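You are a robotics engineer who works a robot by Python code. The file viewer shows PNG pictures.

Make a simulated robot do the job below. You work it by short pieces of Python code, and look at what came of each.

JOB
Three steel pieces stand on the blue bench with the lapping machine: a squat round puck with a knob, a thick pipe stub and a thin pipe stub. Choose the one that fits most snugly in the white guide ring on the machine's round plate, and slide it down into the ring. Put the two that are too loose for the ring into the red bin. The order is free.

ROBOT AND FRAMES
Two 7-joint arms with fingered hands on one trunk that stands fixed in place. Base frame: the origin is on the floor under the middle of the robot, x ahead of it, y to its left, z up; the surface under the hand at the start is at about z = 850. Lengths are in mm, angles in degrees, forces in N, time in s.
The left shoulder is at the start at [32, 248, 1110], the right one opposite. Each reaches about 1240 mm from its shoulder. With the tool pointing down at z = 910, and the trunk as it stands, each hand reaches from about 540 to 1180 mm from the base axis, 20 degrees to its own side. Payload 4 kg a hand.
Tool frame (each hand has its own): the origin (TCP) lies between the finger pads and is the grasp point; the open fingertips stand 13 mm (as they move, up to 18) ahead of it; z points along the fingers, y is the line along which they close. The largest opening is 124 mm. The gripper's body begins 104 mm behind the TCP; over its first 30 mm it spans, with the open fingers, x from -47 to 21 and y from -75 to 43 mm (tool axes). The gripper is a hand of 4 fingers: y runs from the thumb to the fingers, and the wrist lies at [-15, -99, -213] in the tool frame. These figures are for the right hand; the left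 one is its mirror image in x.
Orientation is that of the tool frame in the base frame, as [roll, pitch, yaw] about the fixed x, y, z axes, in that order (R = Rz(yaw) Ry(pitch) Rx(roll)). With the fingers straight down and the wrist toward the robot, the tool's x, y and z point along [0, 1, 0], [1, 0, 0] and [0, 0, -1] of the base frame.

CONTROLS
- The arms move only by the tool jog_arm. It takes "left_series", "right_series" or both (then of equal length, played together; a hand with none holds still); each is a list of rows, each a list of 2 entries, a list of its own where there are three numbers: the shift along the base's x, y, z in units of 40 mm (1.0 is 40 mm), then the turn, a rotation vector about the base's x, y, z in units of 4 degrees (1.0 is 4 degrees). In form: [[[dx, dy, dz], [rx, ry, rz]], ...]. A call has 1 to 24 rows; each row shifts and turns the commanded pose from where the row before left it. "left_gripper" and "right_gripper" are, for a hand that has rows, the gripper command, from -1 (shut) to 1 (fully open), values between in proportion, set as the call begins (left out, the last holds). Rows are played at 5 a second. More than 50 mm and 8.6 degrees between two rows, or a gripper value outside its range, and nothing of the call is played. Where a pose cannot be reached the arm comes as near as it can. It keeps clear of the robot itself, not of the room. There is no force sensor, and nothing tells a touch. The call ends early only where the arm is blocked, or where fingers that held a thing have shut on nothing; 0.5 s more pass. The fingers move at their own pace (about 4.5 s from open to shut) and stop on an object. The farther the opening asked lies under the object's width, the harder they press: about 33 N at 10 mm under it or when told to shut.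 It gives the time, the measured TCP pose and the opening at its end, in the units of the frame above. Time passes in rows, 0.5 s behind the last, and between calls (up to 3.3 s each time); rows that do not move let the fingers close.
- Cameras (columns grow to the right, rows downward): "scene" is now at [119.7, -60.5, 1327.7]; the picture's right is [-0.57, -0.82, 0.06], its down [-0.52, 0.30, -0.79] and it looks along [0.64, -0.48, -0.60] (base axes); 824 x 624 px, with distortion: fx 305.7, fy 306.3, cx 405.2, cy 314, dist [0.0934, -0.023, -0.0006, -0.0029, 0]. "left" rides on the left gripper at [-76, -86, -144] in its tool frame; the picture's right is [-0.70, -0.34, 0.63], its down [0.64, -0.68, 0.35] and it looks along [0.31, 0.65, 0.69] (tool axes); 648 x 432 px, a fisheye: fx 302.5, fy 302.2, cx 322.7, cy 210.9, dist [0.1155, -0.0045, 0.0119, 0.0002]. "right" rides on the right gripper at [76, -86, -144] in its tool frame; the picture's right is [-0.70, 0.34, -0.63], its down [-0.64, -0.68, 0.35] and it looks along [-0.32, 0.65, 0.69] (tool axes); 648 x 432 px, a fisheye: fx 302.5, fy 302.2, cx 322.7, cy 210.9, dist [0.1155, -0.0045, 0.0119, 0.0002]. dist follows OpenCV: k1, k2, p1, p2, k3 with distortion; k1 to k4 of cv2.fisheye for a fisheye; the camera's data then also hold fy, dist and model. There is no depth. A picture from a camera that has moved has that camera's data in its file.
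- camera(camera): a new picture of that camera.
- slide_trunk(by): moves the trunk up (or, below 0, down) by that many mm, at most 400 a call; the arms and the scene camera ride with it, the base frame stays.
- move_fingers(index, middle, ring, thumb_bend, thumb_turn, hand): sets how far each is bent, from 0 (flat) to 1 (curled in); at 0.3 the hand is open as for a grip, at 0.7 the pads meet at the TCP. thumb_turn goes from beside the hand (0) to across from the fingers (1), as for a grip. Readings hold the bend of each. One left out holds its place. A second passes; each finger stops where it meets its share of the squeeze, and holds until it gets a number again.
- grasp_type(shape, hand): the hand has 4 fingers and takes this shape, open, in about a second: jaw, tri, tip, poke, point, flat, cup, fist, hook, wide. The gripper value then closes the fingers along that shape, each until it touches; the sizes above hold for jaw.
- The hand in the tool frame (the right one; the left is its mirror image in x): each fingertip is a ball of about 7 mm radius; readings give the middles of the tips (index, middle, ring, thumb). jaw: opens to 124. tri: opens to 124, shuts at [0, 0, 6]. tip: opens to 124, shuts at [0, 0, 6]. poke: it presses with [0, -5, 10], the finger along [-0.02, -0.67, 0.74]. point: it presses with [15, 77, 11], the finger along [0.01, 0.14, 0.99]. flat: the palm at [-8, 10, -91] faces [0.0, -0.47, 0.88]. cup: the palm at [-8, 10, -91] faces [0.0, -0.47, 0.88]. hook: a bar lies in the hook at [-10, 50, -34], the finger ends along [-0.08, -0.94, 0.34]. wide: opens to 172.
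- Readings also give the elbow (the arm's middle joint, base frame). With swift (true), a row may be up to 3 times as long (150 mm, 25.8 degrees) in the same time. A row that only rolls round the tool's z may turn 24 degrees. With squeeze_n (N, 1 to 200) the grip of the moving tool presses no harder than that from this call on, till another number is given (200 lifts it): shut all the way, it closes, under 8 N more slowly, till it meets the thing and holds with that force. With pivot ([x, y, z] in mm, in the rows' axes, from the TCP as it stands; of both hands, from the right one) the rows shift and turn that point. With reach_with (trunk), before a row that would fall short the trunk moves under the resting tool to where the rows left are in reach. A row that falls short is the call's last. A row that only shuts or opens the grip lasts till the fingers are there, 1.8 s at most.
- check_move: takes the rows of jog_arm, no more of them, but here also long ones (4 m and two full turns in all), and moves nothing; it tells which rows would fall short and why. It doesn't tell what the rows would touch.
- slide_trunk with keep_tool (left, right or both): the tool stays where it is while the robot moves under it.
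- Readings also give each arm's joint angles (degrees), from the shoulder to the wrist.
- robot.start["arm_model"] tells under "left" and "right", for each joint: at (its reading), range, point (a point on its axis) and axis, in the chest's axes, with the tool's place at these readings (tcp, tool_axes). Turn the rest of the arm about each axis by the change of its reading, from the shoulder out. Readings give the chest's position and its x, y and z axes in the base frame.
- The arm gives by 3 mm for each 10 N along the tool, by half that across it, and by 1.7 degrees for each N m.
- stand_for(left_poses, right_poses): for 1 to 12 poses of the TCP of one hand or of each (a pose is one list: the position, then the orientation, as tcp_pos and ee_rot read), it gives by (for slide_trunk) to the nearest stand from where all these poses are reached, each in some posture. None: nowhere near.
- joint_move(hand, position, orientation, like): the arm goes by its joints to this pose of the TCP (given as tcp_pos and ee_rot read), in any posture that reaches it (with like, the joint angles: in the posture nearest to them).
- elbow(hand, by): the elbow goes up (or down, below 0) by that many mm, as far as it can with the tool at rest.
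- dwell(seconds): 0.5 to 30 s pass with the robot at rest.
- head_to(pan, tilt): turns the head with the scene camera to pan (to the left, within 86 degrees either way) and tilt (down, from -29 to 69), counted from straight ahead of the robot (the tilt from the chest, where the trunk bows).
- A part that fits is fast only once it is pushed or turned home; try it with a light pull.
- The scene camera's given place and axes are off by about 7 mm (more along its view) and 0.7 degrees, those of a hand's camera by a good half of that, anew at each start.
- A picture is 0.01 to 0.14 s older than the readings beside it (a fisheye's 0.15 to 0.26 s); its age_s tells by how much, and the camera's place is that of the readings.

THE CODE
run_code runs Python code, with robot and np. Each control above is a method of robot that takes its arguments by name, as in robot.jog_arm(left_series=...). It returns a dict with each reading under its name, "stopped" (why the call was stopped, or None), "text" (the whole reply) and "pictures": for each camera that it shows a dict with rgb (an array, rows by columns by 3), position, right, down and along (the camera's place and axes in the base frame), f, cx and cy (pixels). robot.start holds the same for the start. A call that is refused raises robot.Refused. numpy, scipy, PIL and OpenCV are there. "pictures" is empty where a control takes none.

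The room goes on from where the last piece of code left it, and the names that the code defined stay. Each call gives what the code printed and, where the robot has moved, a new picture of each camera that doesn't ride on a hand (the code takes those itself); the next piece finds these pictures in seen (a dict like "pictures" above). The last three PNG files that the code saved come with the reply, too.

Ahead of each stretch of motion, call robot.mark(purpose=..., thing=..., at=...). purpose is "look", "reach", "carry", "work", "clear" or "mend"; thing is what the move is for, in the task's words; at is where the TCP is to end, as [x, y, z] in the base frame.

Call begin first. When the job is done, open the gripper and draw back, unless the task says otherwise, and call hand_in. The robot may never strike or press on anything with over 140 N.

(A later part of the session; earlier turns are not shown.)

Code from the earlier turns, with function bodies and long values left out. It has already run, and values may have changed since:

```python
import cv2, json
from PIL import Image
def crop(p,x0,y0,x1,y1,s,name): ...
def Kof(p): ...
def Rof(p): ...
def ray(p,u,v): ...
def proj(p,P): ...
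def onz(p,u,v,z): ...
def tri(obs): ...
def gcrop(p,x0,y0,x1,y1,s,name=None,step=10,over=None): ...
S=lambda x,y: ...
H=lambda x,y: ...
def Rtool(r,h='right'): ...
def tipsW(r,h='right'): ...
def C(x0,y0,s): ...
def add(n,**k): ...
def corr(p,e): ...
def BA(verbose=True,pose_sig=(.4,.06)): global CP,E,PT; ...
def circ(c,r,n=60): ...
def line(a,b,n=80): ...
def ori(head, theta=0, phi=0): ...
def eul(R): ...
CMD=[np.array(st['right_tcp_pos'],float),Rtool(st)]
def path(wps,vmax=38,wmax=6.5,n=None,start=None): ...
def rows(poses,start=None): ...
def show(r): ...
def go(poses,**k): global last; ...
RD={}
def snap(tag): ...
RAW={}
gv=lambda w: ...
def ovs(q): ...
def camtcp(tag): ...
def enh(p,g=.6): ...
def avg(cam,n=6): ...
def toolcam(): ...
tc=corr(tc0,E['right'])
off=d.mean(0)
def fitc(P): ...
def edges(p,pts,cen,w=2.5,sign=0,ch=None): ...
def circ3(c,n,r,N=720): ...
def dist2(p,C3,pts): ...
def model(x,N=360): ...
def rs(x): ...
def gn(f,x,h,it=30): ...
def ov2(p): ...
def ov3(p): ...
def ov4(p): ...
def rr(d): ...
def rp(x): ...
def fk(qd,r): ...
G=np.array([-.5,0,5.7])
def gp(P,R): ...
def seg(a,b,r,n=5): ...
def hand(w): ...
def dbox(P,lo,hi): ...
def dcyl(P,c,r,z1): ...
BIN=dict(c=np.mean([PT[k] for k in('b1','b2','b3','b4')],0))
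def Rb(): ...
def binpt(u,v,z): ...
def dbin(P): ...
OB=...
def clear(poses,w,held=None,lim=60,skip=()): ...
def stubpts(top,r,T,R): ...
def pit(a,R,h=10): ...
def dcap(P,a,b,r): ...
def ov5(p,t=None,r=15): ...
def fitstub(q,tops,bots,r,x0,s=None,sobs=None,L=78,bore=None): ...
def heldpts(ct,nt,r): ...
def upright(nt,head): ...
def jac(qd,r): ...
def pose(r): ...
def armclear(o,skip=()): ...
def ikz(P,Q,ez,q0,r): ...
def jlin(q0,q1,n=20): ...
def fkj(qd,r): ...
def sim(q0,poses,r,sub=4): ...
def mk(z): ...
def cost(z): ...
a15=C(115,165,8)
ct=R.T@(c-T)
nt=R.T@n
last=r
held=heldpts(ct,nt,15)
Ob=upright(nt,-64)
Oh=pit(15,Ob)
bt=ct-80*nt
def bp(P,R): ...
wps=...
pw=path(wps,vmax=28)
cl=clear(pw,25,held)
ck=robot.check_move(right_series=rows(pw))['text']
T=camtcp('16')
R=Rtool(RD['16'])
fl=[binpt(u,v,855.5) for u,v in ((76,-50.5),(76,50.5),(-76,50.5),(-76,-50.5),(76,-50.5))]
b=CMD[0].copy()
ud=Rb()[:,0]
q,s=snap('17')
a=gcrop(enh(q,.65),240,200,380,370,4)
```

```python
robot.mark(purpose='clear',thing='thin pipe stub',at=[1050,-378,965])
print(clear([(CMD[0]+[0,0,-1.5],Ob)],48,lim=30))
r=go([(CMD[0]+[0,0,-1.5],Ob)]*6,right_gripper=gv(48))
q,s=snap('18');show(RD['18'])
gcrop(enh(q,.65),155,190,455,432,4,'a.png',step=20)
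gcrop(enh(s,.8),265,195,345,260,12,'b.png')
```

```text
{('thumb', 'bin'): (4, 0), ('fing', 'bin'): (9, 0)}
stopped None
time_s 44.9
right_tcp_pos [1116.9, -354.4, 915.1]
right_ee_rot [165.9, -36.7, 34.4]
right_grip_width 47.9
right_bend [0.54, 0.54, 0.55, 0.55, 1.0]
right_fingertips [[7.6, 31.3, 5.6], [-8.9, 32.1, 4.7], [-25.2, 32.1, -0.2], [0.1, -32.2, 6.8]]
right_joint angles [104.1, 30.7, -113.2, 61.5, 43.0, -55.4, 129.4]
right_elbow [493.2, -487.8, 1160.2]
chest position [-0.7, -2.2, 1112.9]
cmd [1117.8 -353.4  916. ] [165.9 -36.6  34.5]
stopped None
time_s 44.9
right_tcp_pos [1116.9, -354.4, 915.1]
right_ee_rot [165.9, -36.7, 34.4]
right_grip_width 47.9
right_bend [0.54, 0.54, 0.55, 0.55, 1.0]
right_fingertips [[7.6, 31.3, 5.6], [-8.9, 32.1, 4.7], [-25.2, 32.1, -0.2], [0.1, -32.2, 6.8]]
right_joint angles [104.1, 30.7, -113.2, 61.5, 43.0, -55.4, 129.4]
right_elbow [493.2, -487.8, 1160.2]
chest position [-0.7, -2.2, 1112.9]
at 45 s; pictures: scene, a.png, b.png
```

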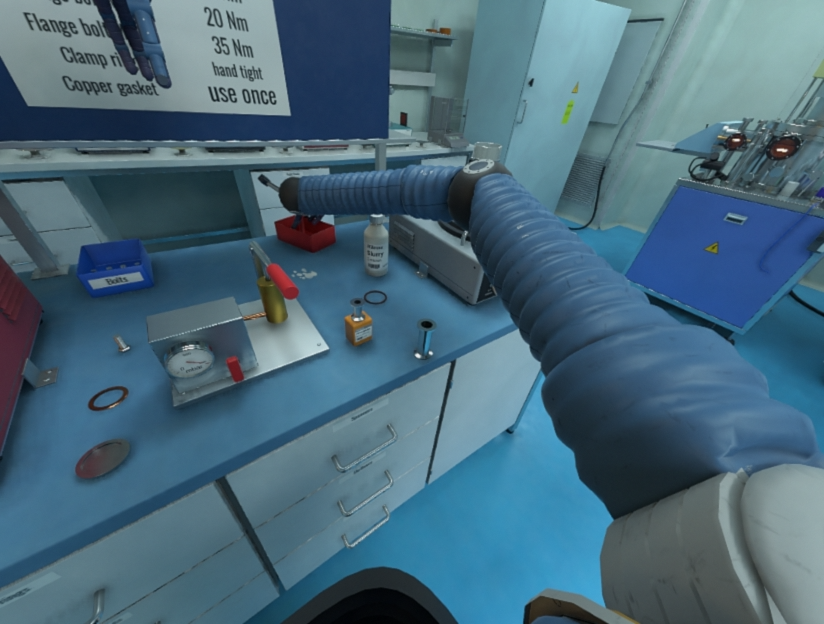

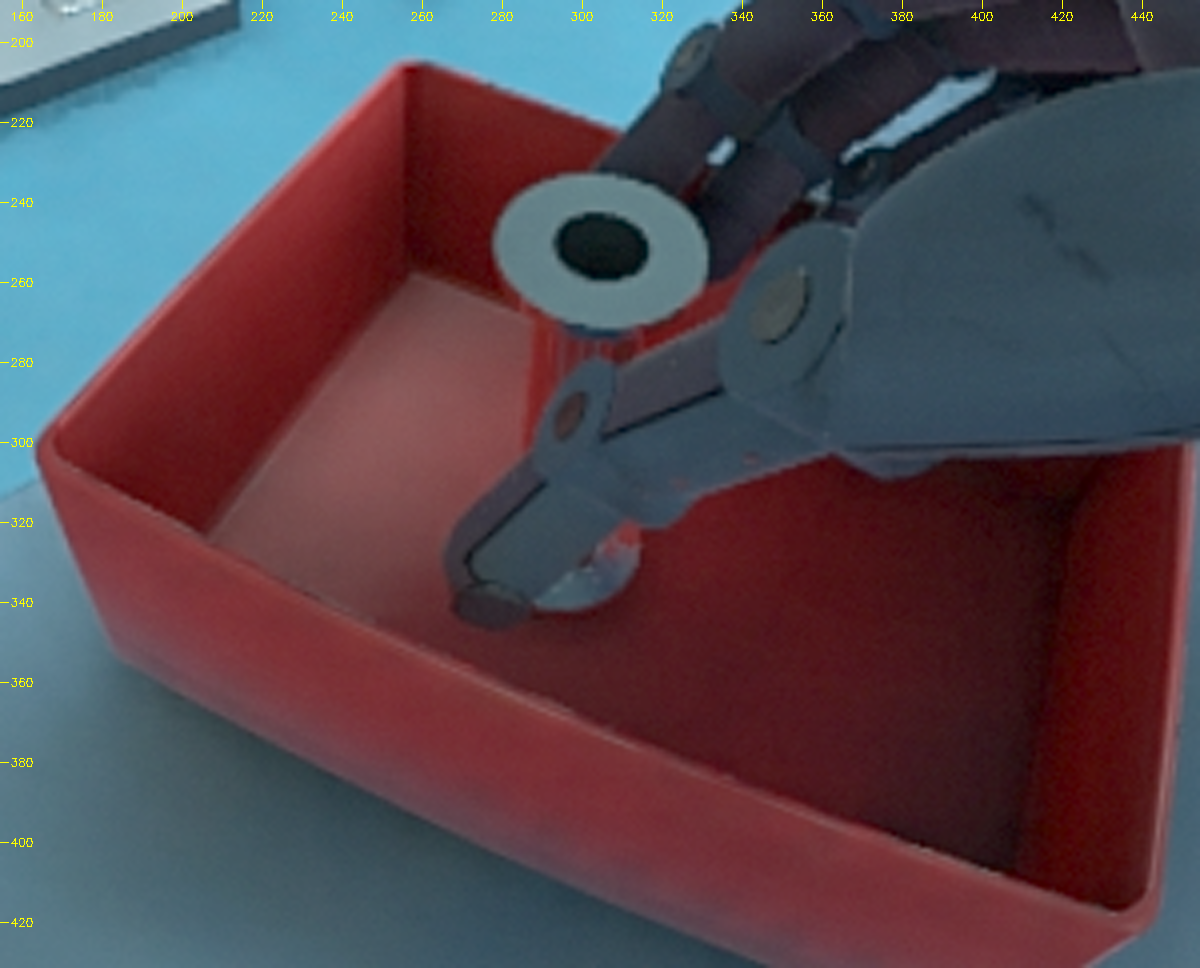

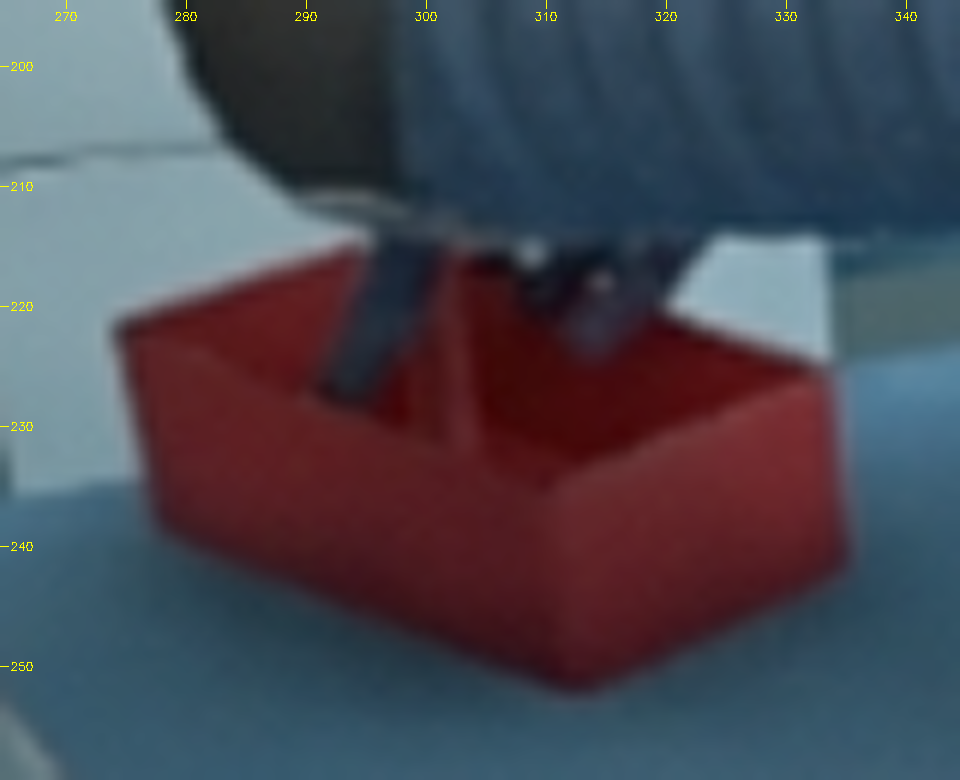

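```python
thin_in=onz(q,*C(155,190,4)(602,246),935.5);print(thin_in,(thin_in-BIN['c'])@Rb())
OB['thin']=lambda P:np.minimum(dcyl(P,thin_in,11,935),np.hypot(np.maximum(np.hypot(P[:,0]-thin_in[0],P[:,1]-thin_in[1])-15,0),np.maximum(np.abs(P[:,2]-933)-2.5,0)))
g0=CMD[0]+Ob@G
out=[gp(g0-24*ud+[0,0,13],pit(2,Ob)),gp(g0-65*ud+[0,0,45],pit(8,Ob)),gp([985,-355,985],pit(6,Ob)),gp([880,-328,1015],Ob)]
print(clear(path(out,vmax=28),56))
tk=PT['thick']-[0,0,21]
for h in (-10,0,10,20,35):
  for ym in (-380,-440):
    Ok=ori(h,7,35)
    w=out+[gp([740,(ym-330)/2,1020],ori(-64+(h+64)*.35,9,36)),gp([590,ym,1012],ori(-64+(h+64)*.8,8,35)),gp(tk-Ok[:,2]*45+[0,0,25],Ok)]
    pa=path(w,vmax=40);pb=path([gp(tk,Ok)],start=w[-1])
    w2=[gp(tk+[5,0,40],Ok),gp([590,ym,1000],ori(-64+(h+64)*.8,8,35)),gp([740,(ym-330)/2,1010],ori(-64+(h+64)*.35,9,40)),gp([880,-328,1010],Oh),gp([990,-362,998],Oh),gp(binpt(-35,0,915),Ob)]
    pc=path(w2,start=pb[-1],vmax=35)
    o=sim(last['right_joint angles'],pa+pb+pc,last);k=len(pa)+len(pb)-1
    print(h,ym,len(pa),armclear(o),'\n   pick',o[k][0].round(),[int(J[3][2]) for _,J in o[::2]])
```

```text
[1121.90413183 -353.20846579  935.5       ] [15.14591383  1.3626247  23.81719027]
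{('thumb', 'bin'): (2, 0), ('fing', 'bin'): (8, 0), ('fing', 'thin'): (10, 0), ('thumb', 'thin'): (17, 0), ('cam', 'shelf'): (43, 3), ('palm', 'bin'): (45, 0), ('thumb', 'bench'): (49, 0), ('fing', 'bottle'): (50, 11), ('fing', 'bench'): (54, 0), ('palm', 'thin'): (59, 0), ('palm', 'bottle'): (59, 8)}
-10 -380 20 ({'shelf': (75, 0), 'bottle': (54, 45), 'pump': (71, 37)}, 'end', [106.0, 36.0, -116.0, 70.0, 41.0, -57.0, 133.0], [470.0, -525.0, 1175.0], 'margin', [41.0, 37.0, 27.0, 2.0, 84.0, 38.0, 19.0], 'step', np.float64(11.0)) 
   pick [ 124.  108. -120.  142.   67.  -41.   63.] [1161, 1178, 1200, 1222, 1227, 1207, 1173, 1126, 1075, 1034, 1027, 1034, 1036, 1048, 1093, 1135, 1174, 1198, 1205, 1203, 1197, 1195, 1179]
-10 -440 20 ({'shelf': (75, 0), 'bottle': (54, 46), 'pump': (70, 38)}, 'end', [107.0, 36.0, -116.0, 70.0, 42.0, -57.0, 133.0], [470.0, -525.0, 1175.0], 'margin', [41.0, 37.0, 26.0, 2.0, 84.0, 37.0, 19.0], 'step', np.float64(13.0)) 
   pick [ 125.  108. -121.  142.   67.  -41.   63.] [1161, 1178, 1201, 1224, 1225, 1200, 1157, 1102, 1059, 1030, 1026, 1032, 1035, 1043, 1065, 1100, 1147, 1184, 1202, 1205, 1201, 1197, 1188, 1175]
0 -380 21 ({'shelf': (74, 0), 'bottle': (53, 46), 'pump': (72, 38)}, 'end', [106.0, 36.0, -115.0, 70.0, 41.0, -57.0, 132.0], [469.0, -526.0, 1172.0], 'margin', [41.0, 39.0, 27.0, 6.0, 71.0, 38.0, 20.0], 'step', np.float64(13.0)) 
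   pick [ 125.  106. -120.  138.   83.  -39.   43.] [1161, 1177, 1199, 1221, 1227, 1208, 1177, 1141, 1100, 1054, 1031, 1035, 1040, 1043, 1070, 1112, 1151, 1185, 1198, 1201, 1197, 1193, 1184, 1172]
0 -440 21 ({'shelf': (74, 0), 'bottle': (53, 47), 'pump': (70, 39)}, 'end', [106.0, 36.0, -115.0, 70.0, 41.0, -57.0, 132.0], [470.0, -526.0, 1173.0], 'margin', [41.0, 39.0, 27.0, 6.0, 71.0, 38.0, 20.0], 'step', np.float64(14.0)) 
   pick [ 125.  106. -120.  138.   83.  -39.   43.] [1161, 1178, 1200, 1222, 1227, 1203, 1166, 1120, 1080, 1046, 1031, 1034, 1040, 1042, 1055, 1083, 1120, 1164, 1190, 1201, 1200, 1194, 1192, 1177]
10 -380 22 ({'shelf': (74, 0), 'bottle': (53, 48), 'pump': (72, 41)}, 'end', [106.0, 36.0, -114.0, 70.0, 41.0, -57.0, 132.0], [469.0, -527.0, 1169.0], 'margin', [41.0, 42.0, 26.0, 10.0, 58.0, 38.0, 20.0], 'step', np.float64(14.0)) 
   pick [ 125.  104. -121.  134.   99.  -40.   24.] [1161, 1177, 1199, 1221, 1227, 1209, 1182, 1152, 1121, 1085, 1049, 1041, 1046, 1048, 1058, 1097, 1127, 1158, 1183, 1194, 1196, 1194, 1190, 1181, 1168]
10 -440 22 ({'shelf': (74, 0), 'bottle': (53, 49), 'pump': (69, 41)}, 'end', [106.0, 36.0, -114.0, 70.0, 41.0, -57.0, 132.0], [469.0, -527.0, 1170.0], 'margin', [41.0, 42.0, 26.0, 10.0, 58.0, 38.0, 20.0], 'step', np.float64(15.0)) 
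   pick [ 125.  104. -121.  134.   99.  -40.   24.] [1161, 1177, 1199, 1221, 1227, 1204, 1171, 1133, 1100, 1070, 1046, 1041, 1046, 1047, 1054, 1073, 1099, 1132, 1167, 1188, 1197, 1197, 1191, 1189, 1174]
20 -380 23 ({'shelf': (74, 0), 'bottle': (52, 51), 'pump': (68, 43)}, 'end', [105.0, 37.0, -113.0, 70.0, 40.0, -57.0, 131.0], [469.0, -528.0, 1166.0], 'margin', [41.0, 45.0, 25.0, 14.0, 47.0, 38.0, 20.0], 'step', np.float64(14.0)) 
   pick [ 126.  101. -122.  130.  113.  -43.    8.] [1161, 1177, 1200, 1221, 1227, 1210, 1186, 1161, 1137, 1112, 1077, 1057, 1057, 1059, 1062, 1083, 1114, 1135, 1158, 1178, 1188, 1193, 1192, 1186, 1185, 1170]
20 -440 23 ({'shelf': (74, 0), 'bottle': (52, 51), 'pump': (70, 43)}, 'end', [105.0, 37.0, -114.0, 70.0, 41.0, -57.0, 132.0], [469.0, -528.0, 1167.0], 'margin', [40.0, 45.0, 25.0, 14.0, 47.0, 38.0, 21.0], 'step', np.float64(16.0)) 
   pick [ 126.  101. -122.  130.  113.  -43.    8.] [1161, 1177, 1200, 1222, 1227, 1206, 1176, 1145, 1117, 1094, 1069, 1057, 1057, 1059, 1062, 1071, 1093, 1114, 1142, 1169, 1185, 1194, 1193, 1188, 1186, 1171]
35 -380 25 ({'shelf': (75, 0), 'bottle': (52, 54), 'machine': (71, 28), 'pump': (72, 47)}, 'end', [105.0, 37.0, -112.0, 70.0, 40.0, -58.0, 131.0], [469.0, -529.0, 1163.0], 'margin', [42.0, 51.0, 26.0, 20.0, 33.0, 38.0, 21.0], 'step', np.float64(15.0)) 
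   pick [ 123.   96. -121.  124.  129.  -50.  -13.] [1161, 1178, 1200, 1222, 1227, 1212, 1191, 1171, 1153, 1137, 1122, 1100, 1089, 1086, 1086, 1089, 1103, 1124, 1137, 1153, 1170, 1180, 1187, 1189, 1187, 1183, 1175, 1163]
35 -440 25 ({'shelf': (75, 0), 'bottle': (52, 55), 'machine': (71, 28), 'pump': (69, 47)}, 'end', [105.0, 37.0, -113.0, 70.0, 40.0, -58.0, 131.0], [469.0, -529.0, 1164.0], 'margin', [42.0, 51.0, 25.0, 20.0, 33.0, 38.0, 21.0], 'step', np.float64(16.0)) 
   pick [ 124.   96. -122.  124.  129.  -50.  -13.] [1161, 1178, 1200, 1222, 1227, 1209, 1184, 1159, 1137, 1120, 1108, 1094, 1088, 1086, 1085, 1088, 1092, 1107, 1118, 1134, 1155, 1172, 1184, 1190, 1190, 1184, 1183, 1168]
at 45 s; pictures: none, as the robot has not moved
```

```python
Ok=ori(0,7,35)
pa=path(out[:2],vmax=24)
w=out[2:]+[gp([740,-355,1020],ori(-42,9,36)),gp([590,-400,1010],ori(-13,8,35)),gp(tk-Ok[:,2]*45+[0,0,22],Ok)]
pb=path(w,start=pa[-1],vmax=38)
print(len(pa),len(pb),clear(pa,48),clear(pb,60));print(armclear(sim(last['right_joint angles'],pa+pb,last)))
ck=robot.check_move(right_series=rows(pa[-1:]+pb))['text'];print(ck)
if ck.startswith('every'):
    robot.mark(purpose='clear',thing='thin pipe stub',at=pa[-1][0].round().tolist())
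    r=go(pa)
    qa=robot.camera(camera='right')['pictures']['right']
    gcrop(enh(qa,.65),100,180,420,432,3,'b.png',step=20)
    if not r['stopped']:
        robot.mark(purpose='reach',thing='thick pipe stub',at=gp(tk,Ok)[0].round().tolist())
        r=go(pb,right_gripper=gv(60))
        q,s=snap('19');print(camtcp('19'))
        gcrop(q,180,190,380,360,6,'a.png',over=ov5(q,PT['thick'],20))
```

```text
6 19 {('thumb', 'bin'): (5, 0), ('fing', 'thin'): (6, 1), ('fing', 'bin'): (10, 0), ('thumb', 'thin'): (13, 0), ('cam', 'shelf'): (44, 3), ('palm', 'bin'): (45, 0), ('thumb', 'bench'): (49, 0), ('fing', 'bench'): (52, 0), ('palm', 'thin'): (56, 0)} {('thumb', 'bin'): (31, 0), ('thumb', 'thick'): (33, 17), ('fing', 'bin'): (37, 0), ('fing', 'thick'): (39, 18), ('fing', 'bottle'): (41, 7), ('cam', 'shelf'): (49, 0)}
({'shelf': (72, 0), 'bottle': (59, 2)}, 'end', [128.0, 108.0, -113.0, 137.0, 93.0, -47.0, 39.0], [-69.0, -750.0, 1032.0], 'margin', [41.0, 39.0, 32.0, 7.0, 71.0, 38.0, 31.0], 'step', np.float64(13.0))
every row is in reach
right fingertips at the last pose, as now bent (base frame): [[504.0, -400.0, 978.0], [506.0, -414.0, 968.0], [507.0, -431.0, 962.0], [442.0, -406.0, 964.0]]
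stopped None
time_s 46.6
right_tcp_pos [1057.1, -381.4, 959.8]
right_ee_rot [161.4, -43.6, 37.1]
right_grip_width 47.3
right_bend [0.54, 0.54, 0.55, 0.55, 1.0]
right_fingertips [[7.6, 31.3, 5.6], [-8.9, 32.1, 4.7], [-25.2, 32.1, -0.2], [0.1, -32.2, 6.8]]
right_joint angles [107.9, 40.5, -113.6, 78.0, 32.4, -59.2, 140.8]
right_elbow [441.0, -558.8, 1184.8]
chest position [-1.7, -2.2, 1113.9]
cmd [1058.  -380.4  960.5] [161.3 -43.8  37.5]
stopped None
time_s 50.7
right_tcp_pos [471.6, -411.1, 975.1]
right_ee_rot [171.2, -34.9, 94.7]
right_grip_width 58.5
right_bend [0.51, 0.51, 0.51, 0.51, 1.0]
right_fingertips [[7.8, 36.9, 5.1], [-9.4, 36.9, 5.2], [-26.4, 37.9, 0.4], [-0.5, -36.8, 6.5]]
right_joint angles [128.2, 108.3, -112.8, 137.6, 92.0, -47.5, 40.7]
right_elbow [-70.8, -753.0, 1026.4]
chest position [-3.4, -5.3, 1111.2]
cmd [ 474.1 -409.6  973.3] [171.5 -34.7  94.9]
[ 472.01053223 -410.70999643  975.49585303]
at 51 s; pictures: scene, b.png, a.png
```

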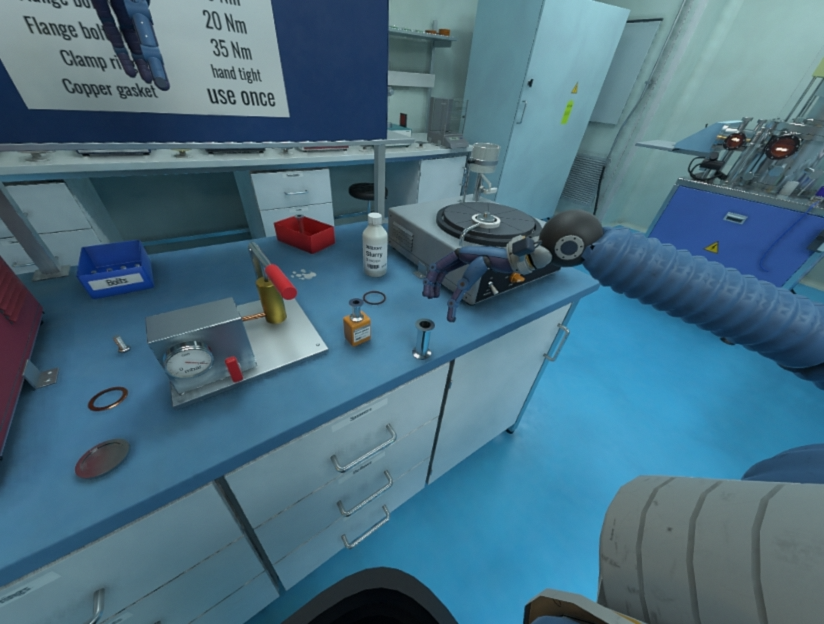

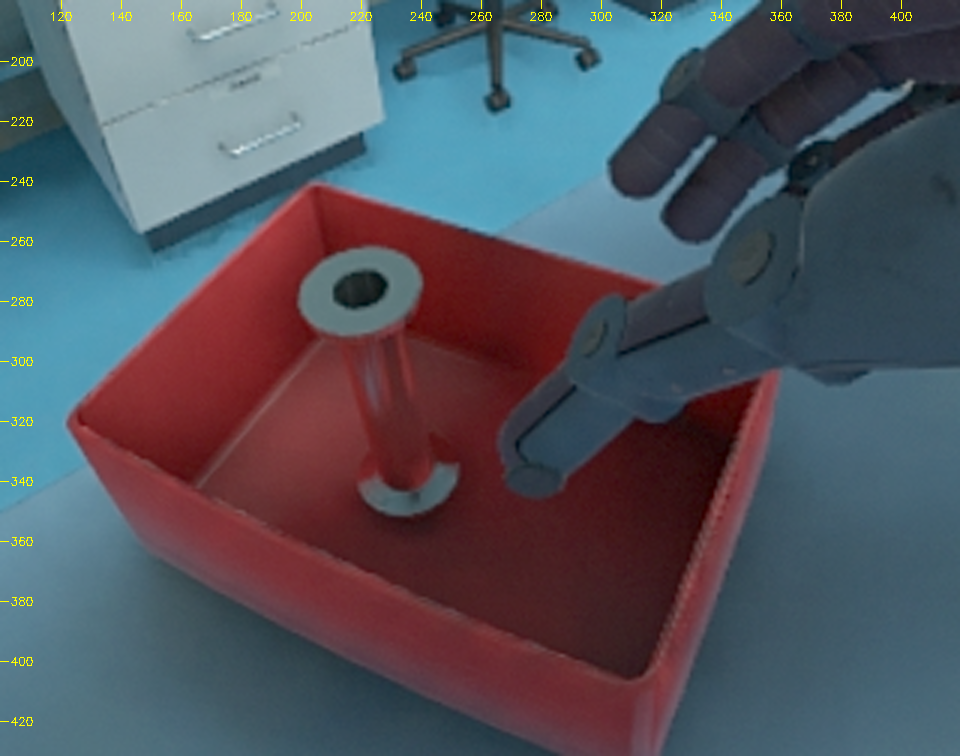

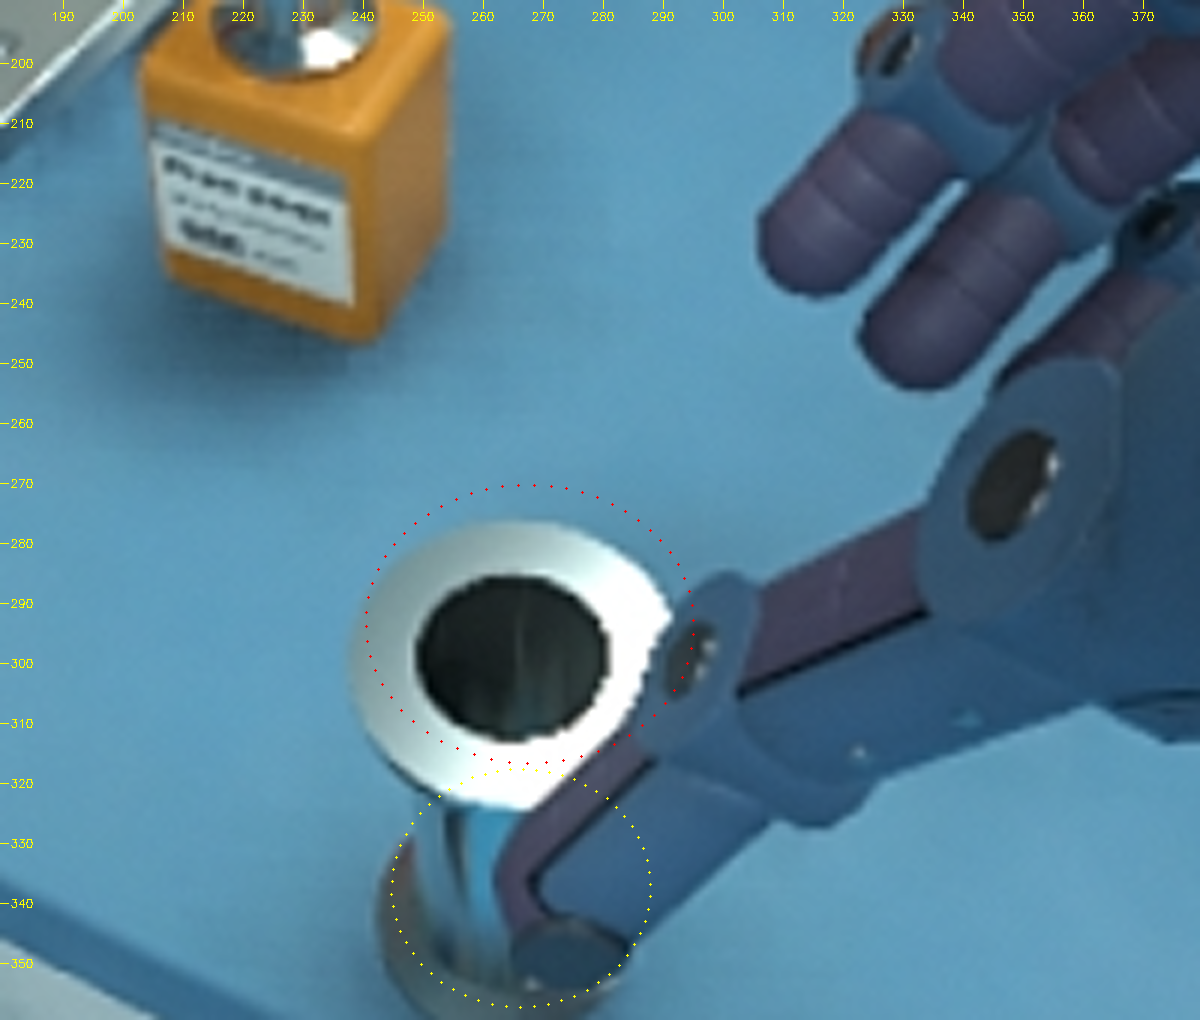

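```python
q,s=snap('20');show(RD['20']);print(camtcp('20'))
t=tipsW(RD['20'])
gcrop(q,190,120,390,380,4,'a.png',over=ov5(q,PT['thick'],20)+[(proj(q,t),(0,255,255)),(proj(q,circ(PT['gauge'],15)),(255,0,0))])
gcrop(s,400,270,480,368,11,'b.png',over=ov5(s,PT['thick'],20)+[(proj(s,t),(0,255,255))])
```

```text
stopped None
time_s 50.7
right_tcp_pos [471.6, -411.1, 975.1]
right_ee_rot [171.2, -34.9, 94.7]
right_grip_width 58.5
right_bend [0.51, 0.51, 0.51, 0.51, 1.0]
right_fingertips [[7.8, 36.9, 5.1], [-9.4, 36.9, 5.2], [-26.4, 37.9, 0.4], [-0.5, -36.8, 6.5]]
right_joint angles [128.2, 108.3, -112.8, 137.6, 92.0, -47.5, 40.7]
right_elbow [-70.8, -753.0, 1026.4]
chest position [-3.4, -5.3, 1111.2]
[ 472.01053223 -410.70999643  975.49585303]
at 51 s; pictures: a.png, b.png
```

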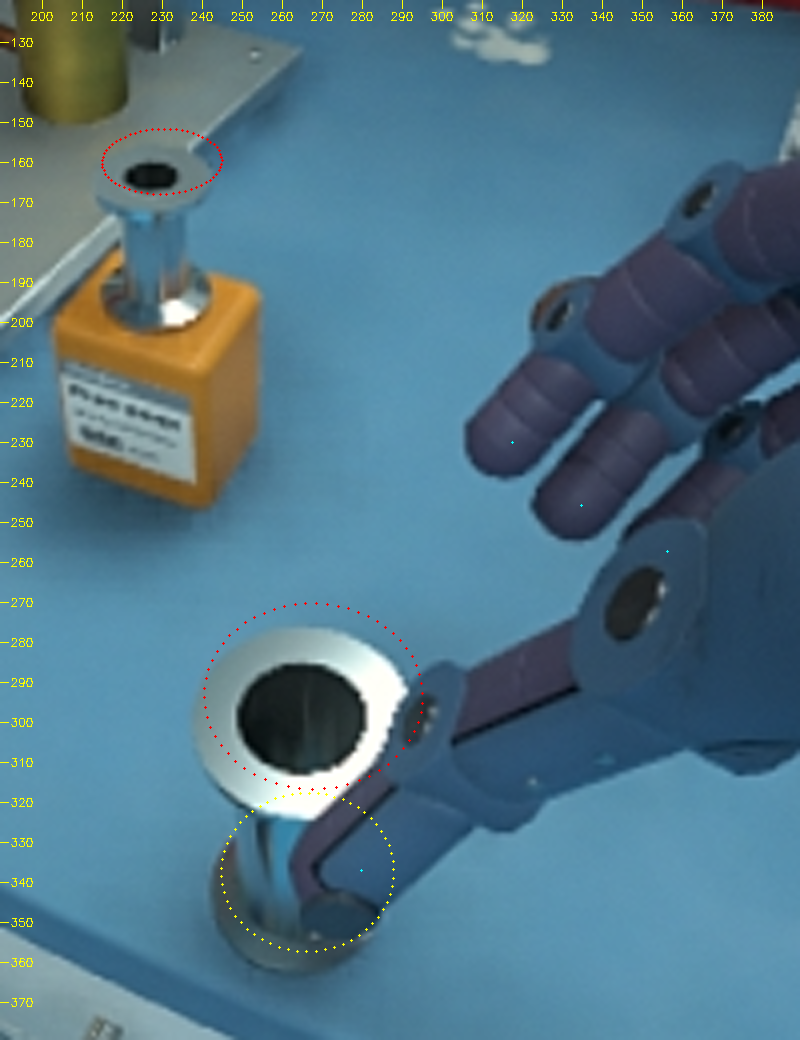

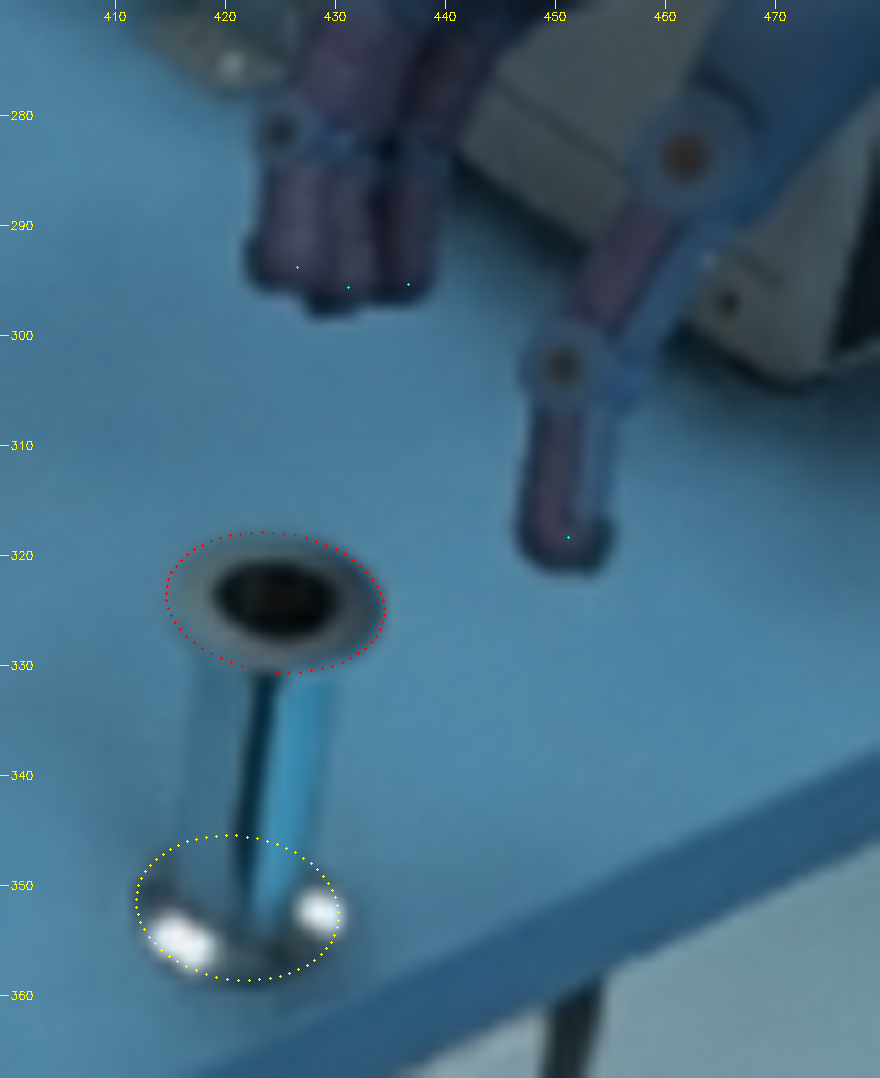

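```python
a20=C(190,120,4);b20=C(400,270,11)
uv=np.array([a20(302,719),a20(152,176)])-off*.7
suv=np.array([b20(284,257),b20(337,281),b20(400,274),b20(563,530)])
def rr(d):
    p=dict(q);p['position']=q['position']+d
    return np.r_[((proj(p,[PT['thick'],PT['gauge']])-uv)/[[.4],[.8]]).ravel(),(proj(s,t+d)-suv).ravel()/1.2]
d=gn(rr,[0,0,0],[.1]*3);print(d,rr(d).round(1))
real=camtcp('20')+d;bias=real-CMD[0];print(bias)
tk=PT['thick']-[0,0,21]
tgt=tk-bias+[0,.7,0]
pp=path([gp(tgt+[-1.5,-12,22],Ok),gp(tgt,Ok)],vmax=22)
ck=robot.check_move(right_series=rows(pp))['text'];print(ck)
r=go(pp)
q,s=snap('21');print(camtcp('21'))
t=tipsW(RD['21'])
gcrop(enh(q,.8),230,190,400,360,6,'a.png',over=[(proj(tc,(circ([0,0,21],20)@Ok+G))+off,(255,0,0))]); gcrop(enh(s,.8),390,290,470,370,12,'b.png')
```

```text
[5.3934362  0.74084383 2.10370771] [ 0.2 -0.6 -0.3 -0.3 -0.5 -1.  -0.7 -1.2 -0.9 -1.  -1.3 -1.4]
[ 3.32846564 -0.39705251  4.33245982]
every row is in reach
right fingertips at the last pose, as now bent (base frame): [[511.0, -373.0, 915.0], [512.0, -387.0, 906.0], [514.0, -404.0, 900.0], [438.0, -379.0, 901.0]]
stopped None
time_s 52.2
right_tcp_pos [474.3, -382.5, 911.1]
right_ee_rot [171.4, -34.9, 94.6]
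right_grip_width 58.5
right_bend [0.51, 0.51, 0.51, 0.51, 1.0]
right_fingertips [[7.8, 36.9, 5.1], [-9.4, 36.9, 5.2], [-26.4, 37.9, 0.4], [-0.5, -36.8, 6.5]]
right_joint angles [125.3, 106.8, -120.8, 139.4, 81.7, -39.5, 45.3]
right_elbow [-63.8, -755.3, 1036.1]
chest position [-3.1, -5.2, 1111.3]
cmd [ 475.2 -382.7  910.3] [171.5 -34.7  94.9]
[ 473.37867022 -382.61813949  910.99012147]
at 52 s; pictures: scene, a.png, b.png
```

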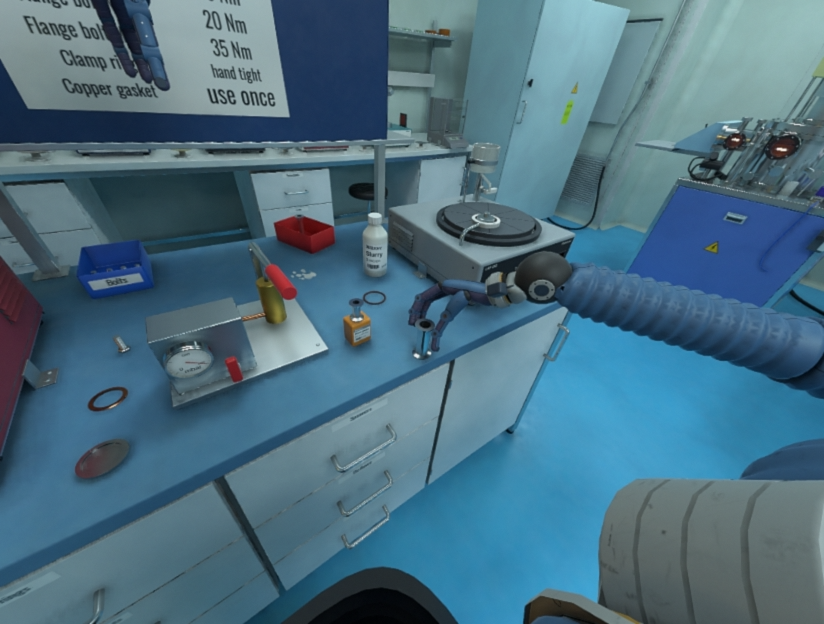

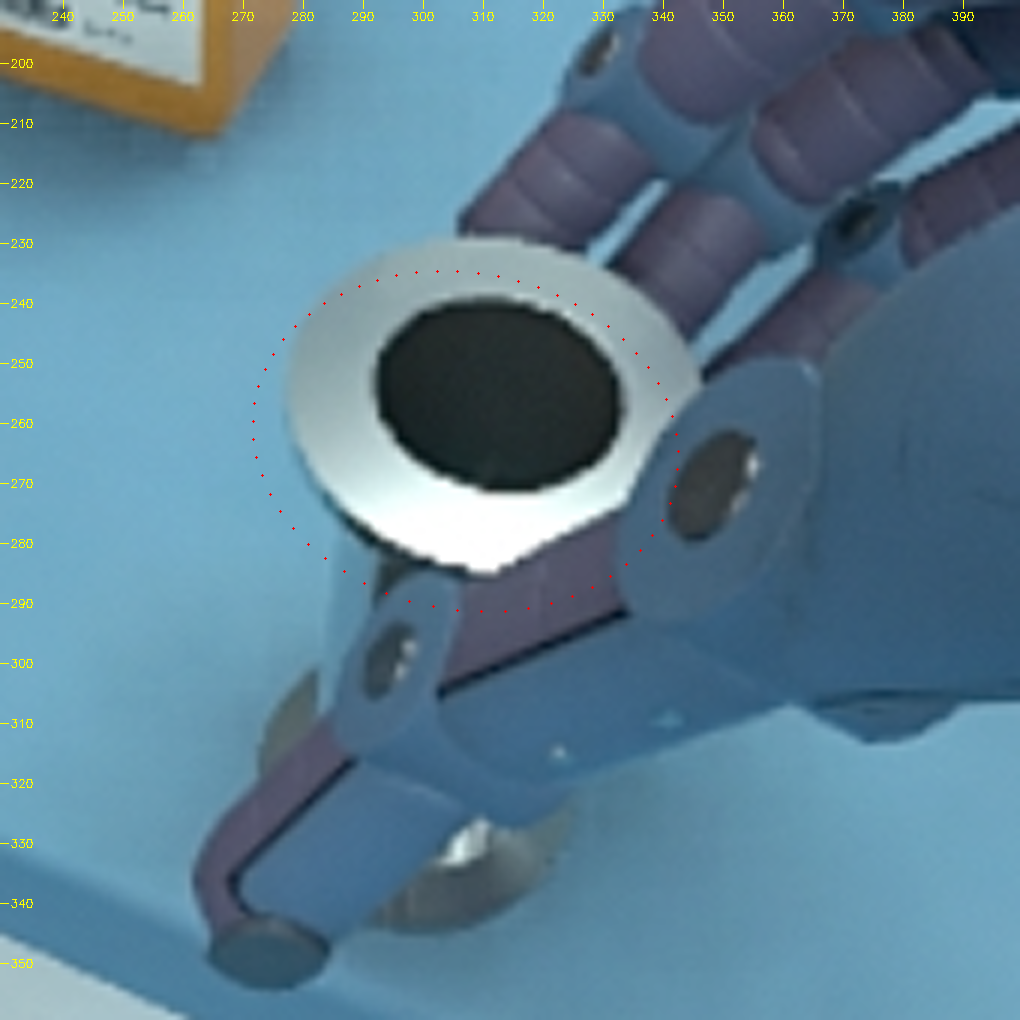

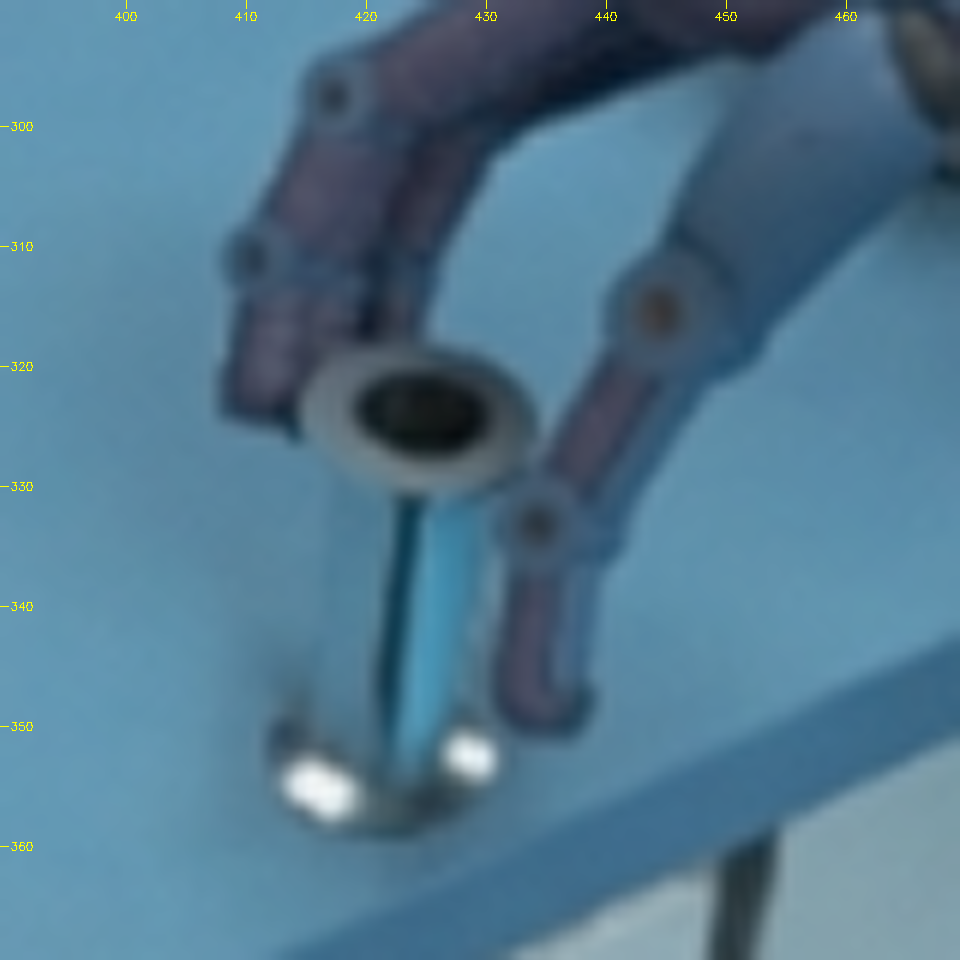

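```python
q,s=snap('22')
a21=C(230,190,6);b21=C(390,290,12)
print(np.abs(cv2.GaussianBlur(q['rgb'].astype(float)-corr(RAW['r21'][1],E['right'])['rgb'],(0,0),1)).max())
uv=np.array(a21(500,395))-off
for h in (21,23,25,27):
    dv=Ok@ray(tc,*uv);c0=Ok@(tc['position']-G);print(h,(c0+dv*(h-c0[2])/dv[2]).round(1))
print('by reading',PT['thick']-(np.array(RD['21']['right_tcp_pos'])+Ok@G))
print(proj(s,t).round(1),np.round([b21(255,385),b21(543,700)],1),proj(s,PT['thick']),b21(421,414))
```

```text
8.1324630511011
21 [ 5.1 -1.4 21. ]
23 [ 3.4 -1.7 23. ]
25 [ 1.8 -2.  25. ]
27 [ 0.2 -2.3 27. ]
by reading [ 4.26783126 -1.26116045 24.58002151]
[[411.9 322.3]
 [416.6 323.5]
 [422.2 322.7]
 [434.6 347.4]] [[410.8 321.6]
 [434.8 347.9]] [[424.5258085  324.12398474]] (424.625, 324.0416666666667)
at 52 s; pictures: none, as the robot has not moved
```

```python
r=go([(CMD[0]+[3,-1.6,2.3],Ok)]*8,right_gripper=-1,squeeze_n=16)
q,s=snap('23');show(RD['23']);print(camtcp('23'))
gcrop(enh(q,.8),230,190,400,360,6,'a.png',over=[(proj(tc,(circ([0,0,21],20)@Ok+G))+off,(255,0,0))]); gcrop(enh(s,.8),390,290,470,370,12,'b.png')
```

```text
stopped None
time_s 54.0
right_tcp_pos [477.9, -384.4, 912.8]
right_ee_rot [171.3, -34.9, 94.7]
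right_grip_width 36.4
right_bend [0.57, 0.58, 0.62, 0.58, 1.0]
right_fingertips [[9.2, 25.9, 4.5], [-9.1, 26.3, 5.0], [-26.9, 19.5, -0.3], [-0.9, -22.9, 7.6]]
right_joint angles [125.3, 106.5, -120.6, 139.0, 82.1, -39.6, 45.1]
right_elbow [-63.5, -756.6, 1035.1]
chest position [-3.2, -5.2, 1111.3]
cmd [ 478.2 -384.3  912.6] [171.5 -34.7  94.9]
stopped None
time_s 54.0
right_tcp_pos [477.9, -384.4, 912.8]
right_ee_rot [171.3, -34.9, 94.7]
right_grip_width 36.4
right_bend [0.57, 0.58, 0.62, 0.58, 1.0]
right_fingertips [[9.2, 25.9, 4.5], [-9.1, 26.3, 5.0], [-26.9, 19.5, -0.3], [-0.9, -22.9, 7.6]]
right_joint angles [125.3, 106.5, -120.6, 139.0, 82.1, -39.6, 45.1]
right_elbow [-63.5, -756.6, 1035.1]
chest position [-3.2, -5.2, 1111.3]
[ 476.37697467 -384.52208483  913.64282569]
at 54 s; pictures: scene, a.png, b.png
```

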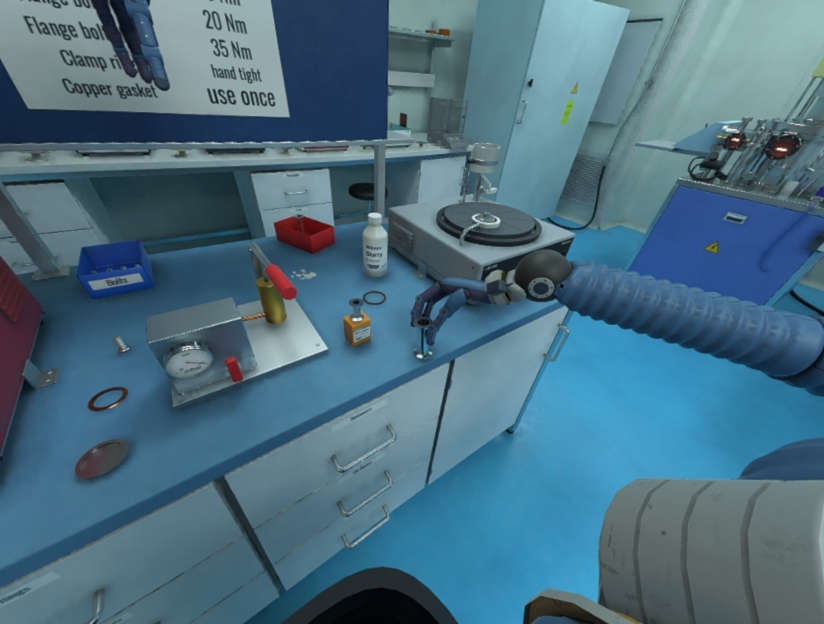

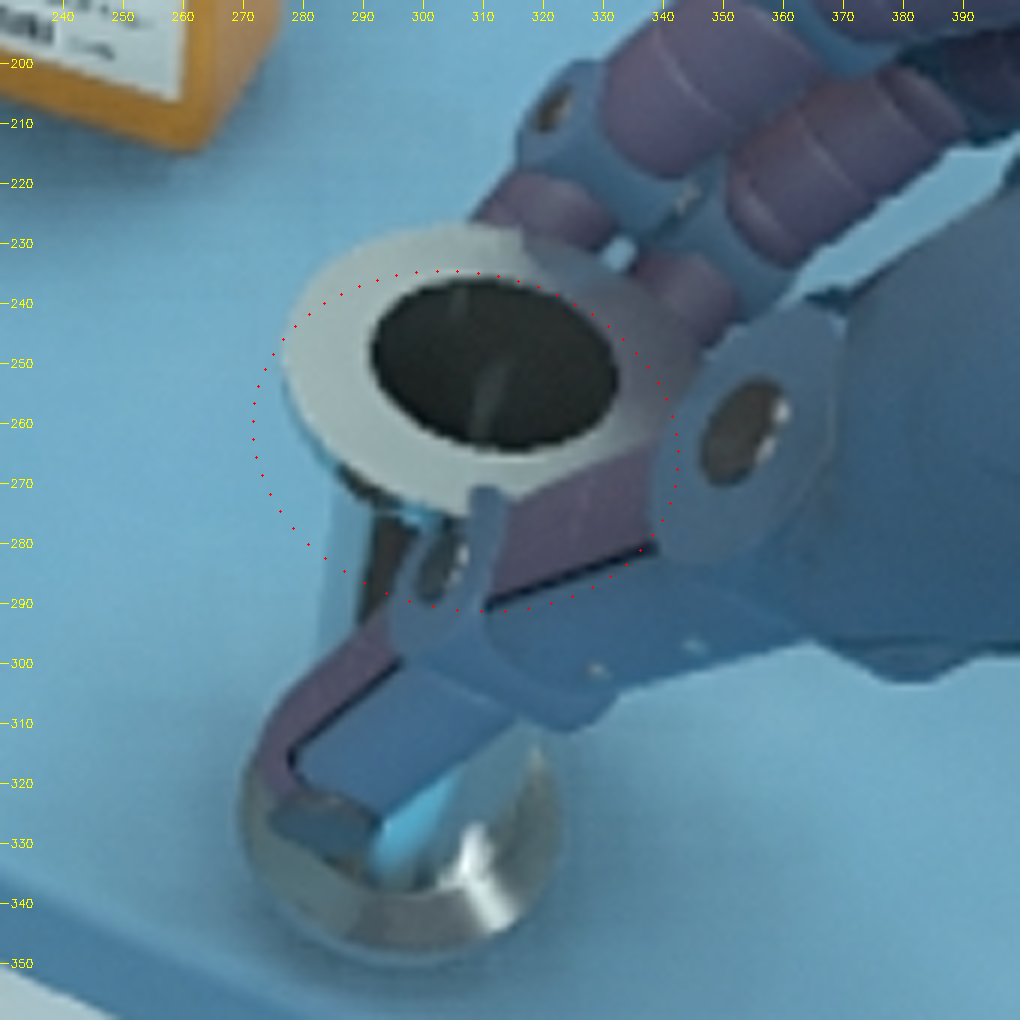

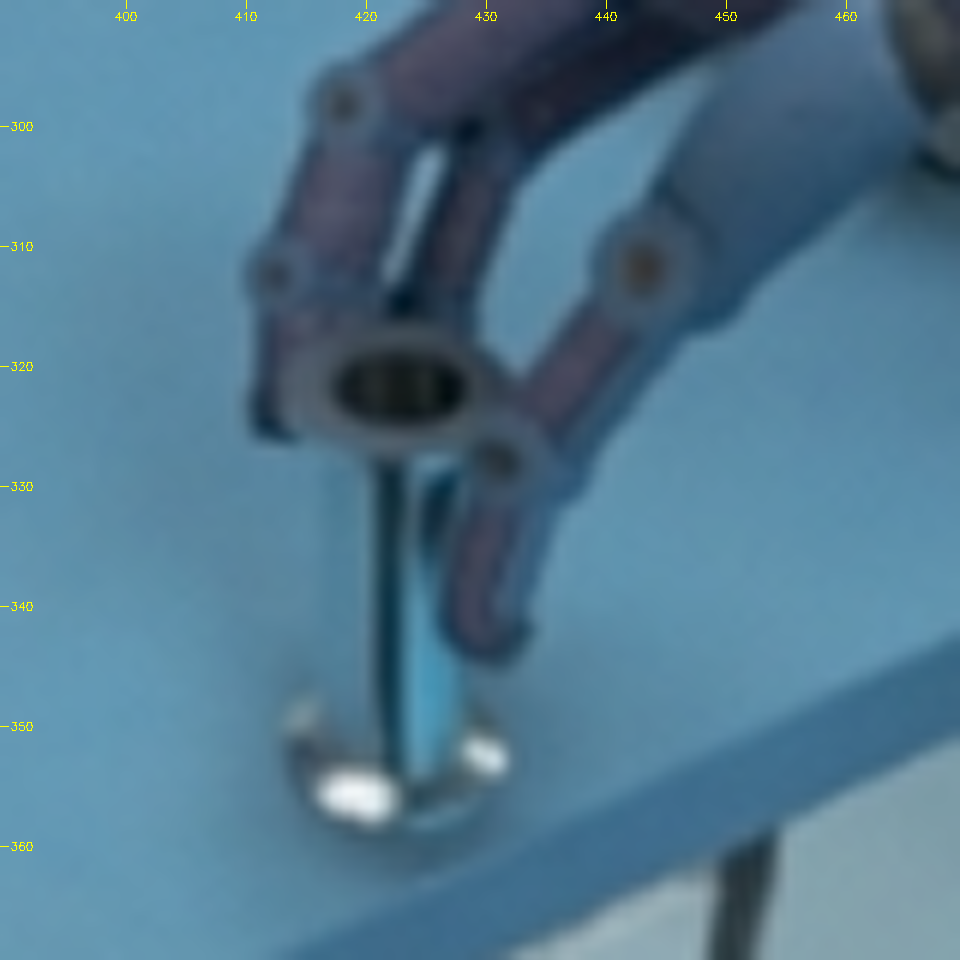

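```python
T=camtcp('23');R=Rtool(RD['23'])
c,n=fitstub(q,[a21(*x) for x in [(460,222),(350,250),(292,310),(284,375),(320,448),(400,497),(560,238),(640,280),(695,350)]],[a21(*x) for x in [(243,800),(255,875),(310,935),(410,955),(500,930),(555,865),(563,800)]],20,[484,-381,932,.13,0],s,[(0,b21(399,388))],bore=a21(494,363))
ct=R.T@(c-T);nt=R.T@n;print(ct,nt,np.degrees(np.arcsin(nt[1])),np.degrees(np.arctan2(nt[0],-nt[2])),'lowest',(c-80*n)[2]-20*np.sqrt(1-n[2]**2))
held=heldpts(ct,nt,20);Ob=upright(nt,-64);Oh=pit(13,Ob);bt=ct-80*nt
g0=CMD[0]+Ok@G
w2=[gp(g0+[4,0,35],Ok),gp([590,-400,1000],ori(-13,11,36)),gp([740,-355,1008],ori(-42,14,41)),gp([880,-326,1008],pit(9,Ob)),gp([985,-360,998],Oh)]
pc=path(w2,vmax=34);cl=clear(pc,36,held,skip=('thick','bench'));print(len(pc),cl)
ins=[gp(binpt(-62,0,984),Oh),gp(binpt(-45,-1,950),pit(7,Ob)),bp(binpt(-33,-4,855),Ob)]
p3=path(ins,start=pc[-1],vmax=22);print(clear(p3,36,held,skip=('thick','bench')),clear(p3[-1:],50,lim=30))
a=armclear(sim(last['right_joint angles'],pc+p3,last),skip=('thick',));print(a)
ck=robot.check_move(right_series=rows(pc+ins[-1:]))['text'];print(ck)
```

```text
top [ 482.  -380.9  932.9] n [0.093 0.017 0.995] tilt 5.4 res 1.0
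[ 13.58589735   7.96701333 -13.00232622] [ 0.57760166  0.21584334 -0.78726614] 12.46500860933428 36.266763559936415 lowest 851.4099700136535
19 {('held', 'bin'): (36, 18), ('fing', 'bottle'): (44, 13), ('palm', 'bottle'): (58, 16)}
{('fing', 'bin'): (6, 8), ('thumb', 'bin'): (12, 8), ('held', 'bin'): (13, 4), ('held', 'thin'): (14, 8), ('fing', 'thin'): (27, 8), ('thumb', 'thin'): (33, 8), ('cam', 'shelf'): (42, 5), ('palm', 'bin'): (51, 8)} {('fing', 'bin'): (6, 0), ('thumb', 'bin'): (6, 0)}
({'pump': (69, 14), 'bottle': (54, 27)}, 'end', [106.0, 35.0, -116.0, 69.0, 42.0, -57.0, 132.0], [473.0, -519.0, 1172.0], 'margin', [40.0, 41.0, 27.0, 6.0, 78.0, 38.0, 25.0], 'step', np.float64(14.0))
every row is in reach
right fingertips at the last pose, as now bent (base frame): [[1095.0, -394.0, 922.0], [1083.0, -403.0, 912.0], [1066.0, -406.0, 904.0], [1069.0, -356.0, 903.0]]
at 54 s; pictures: scene
```

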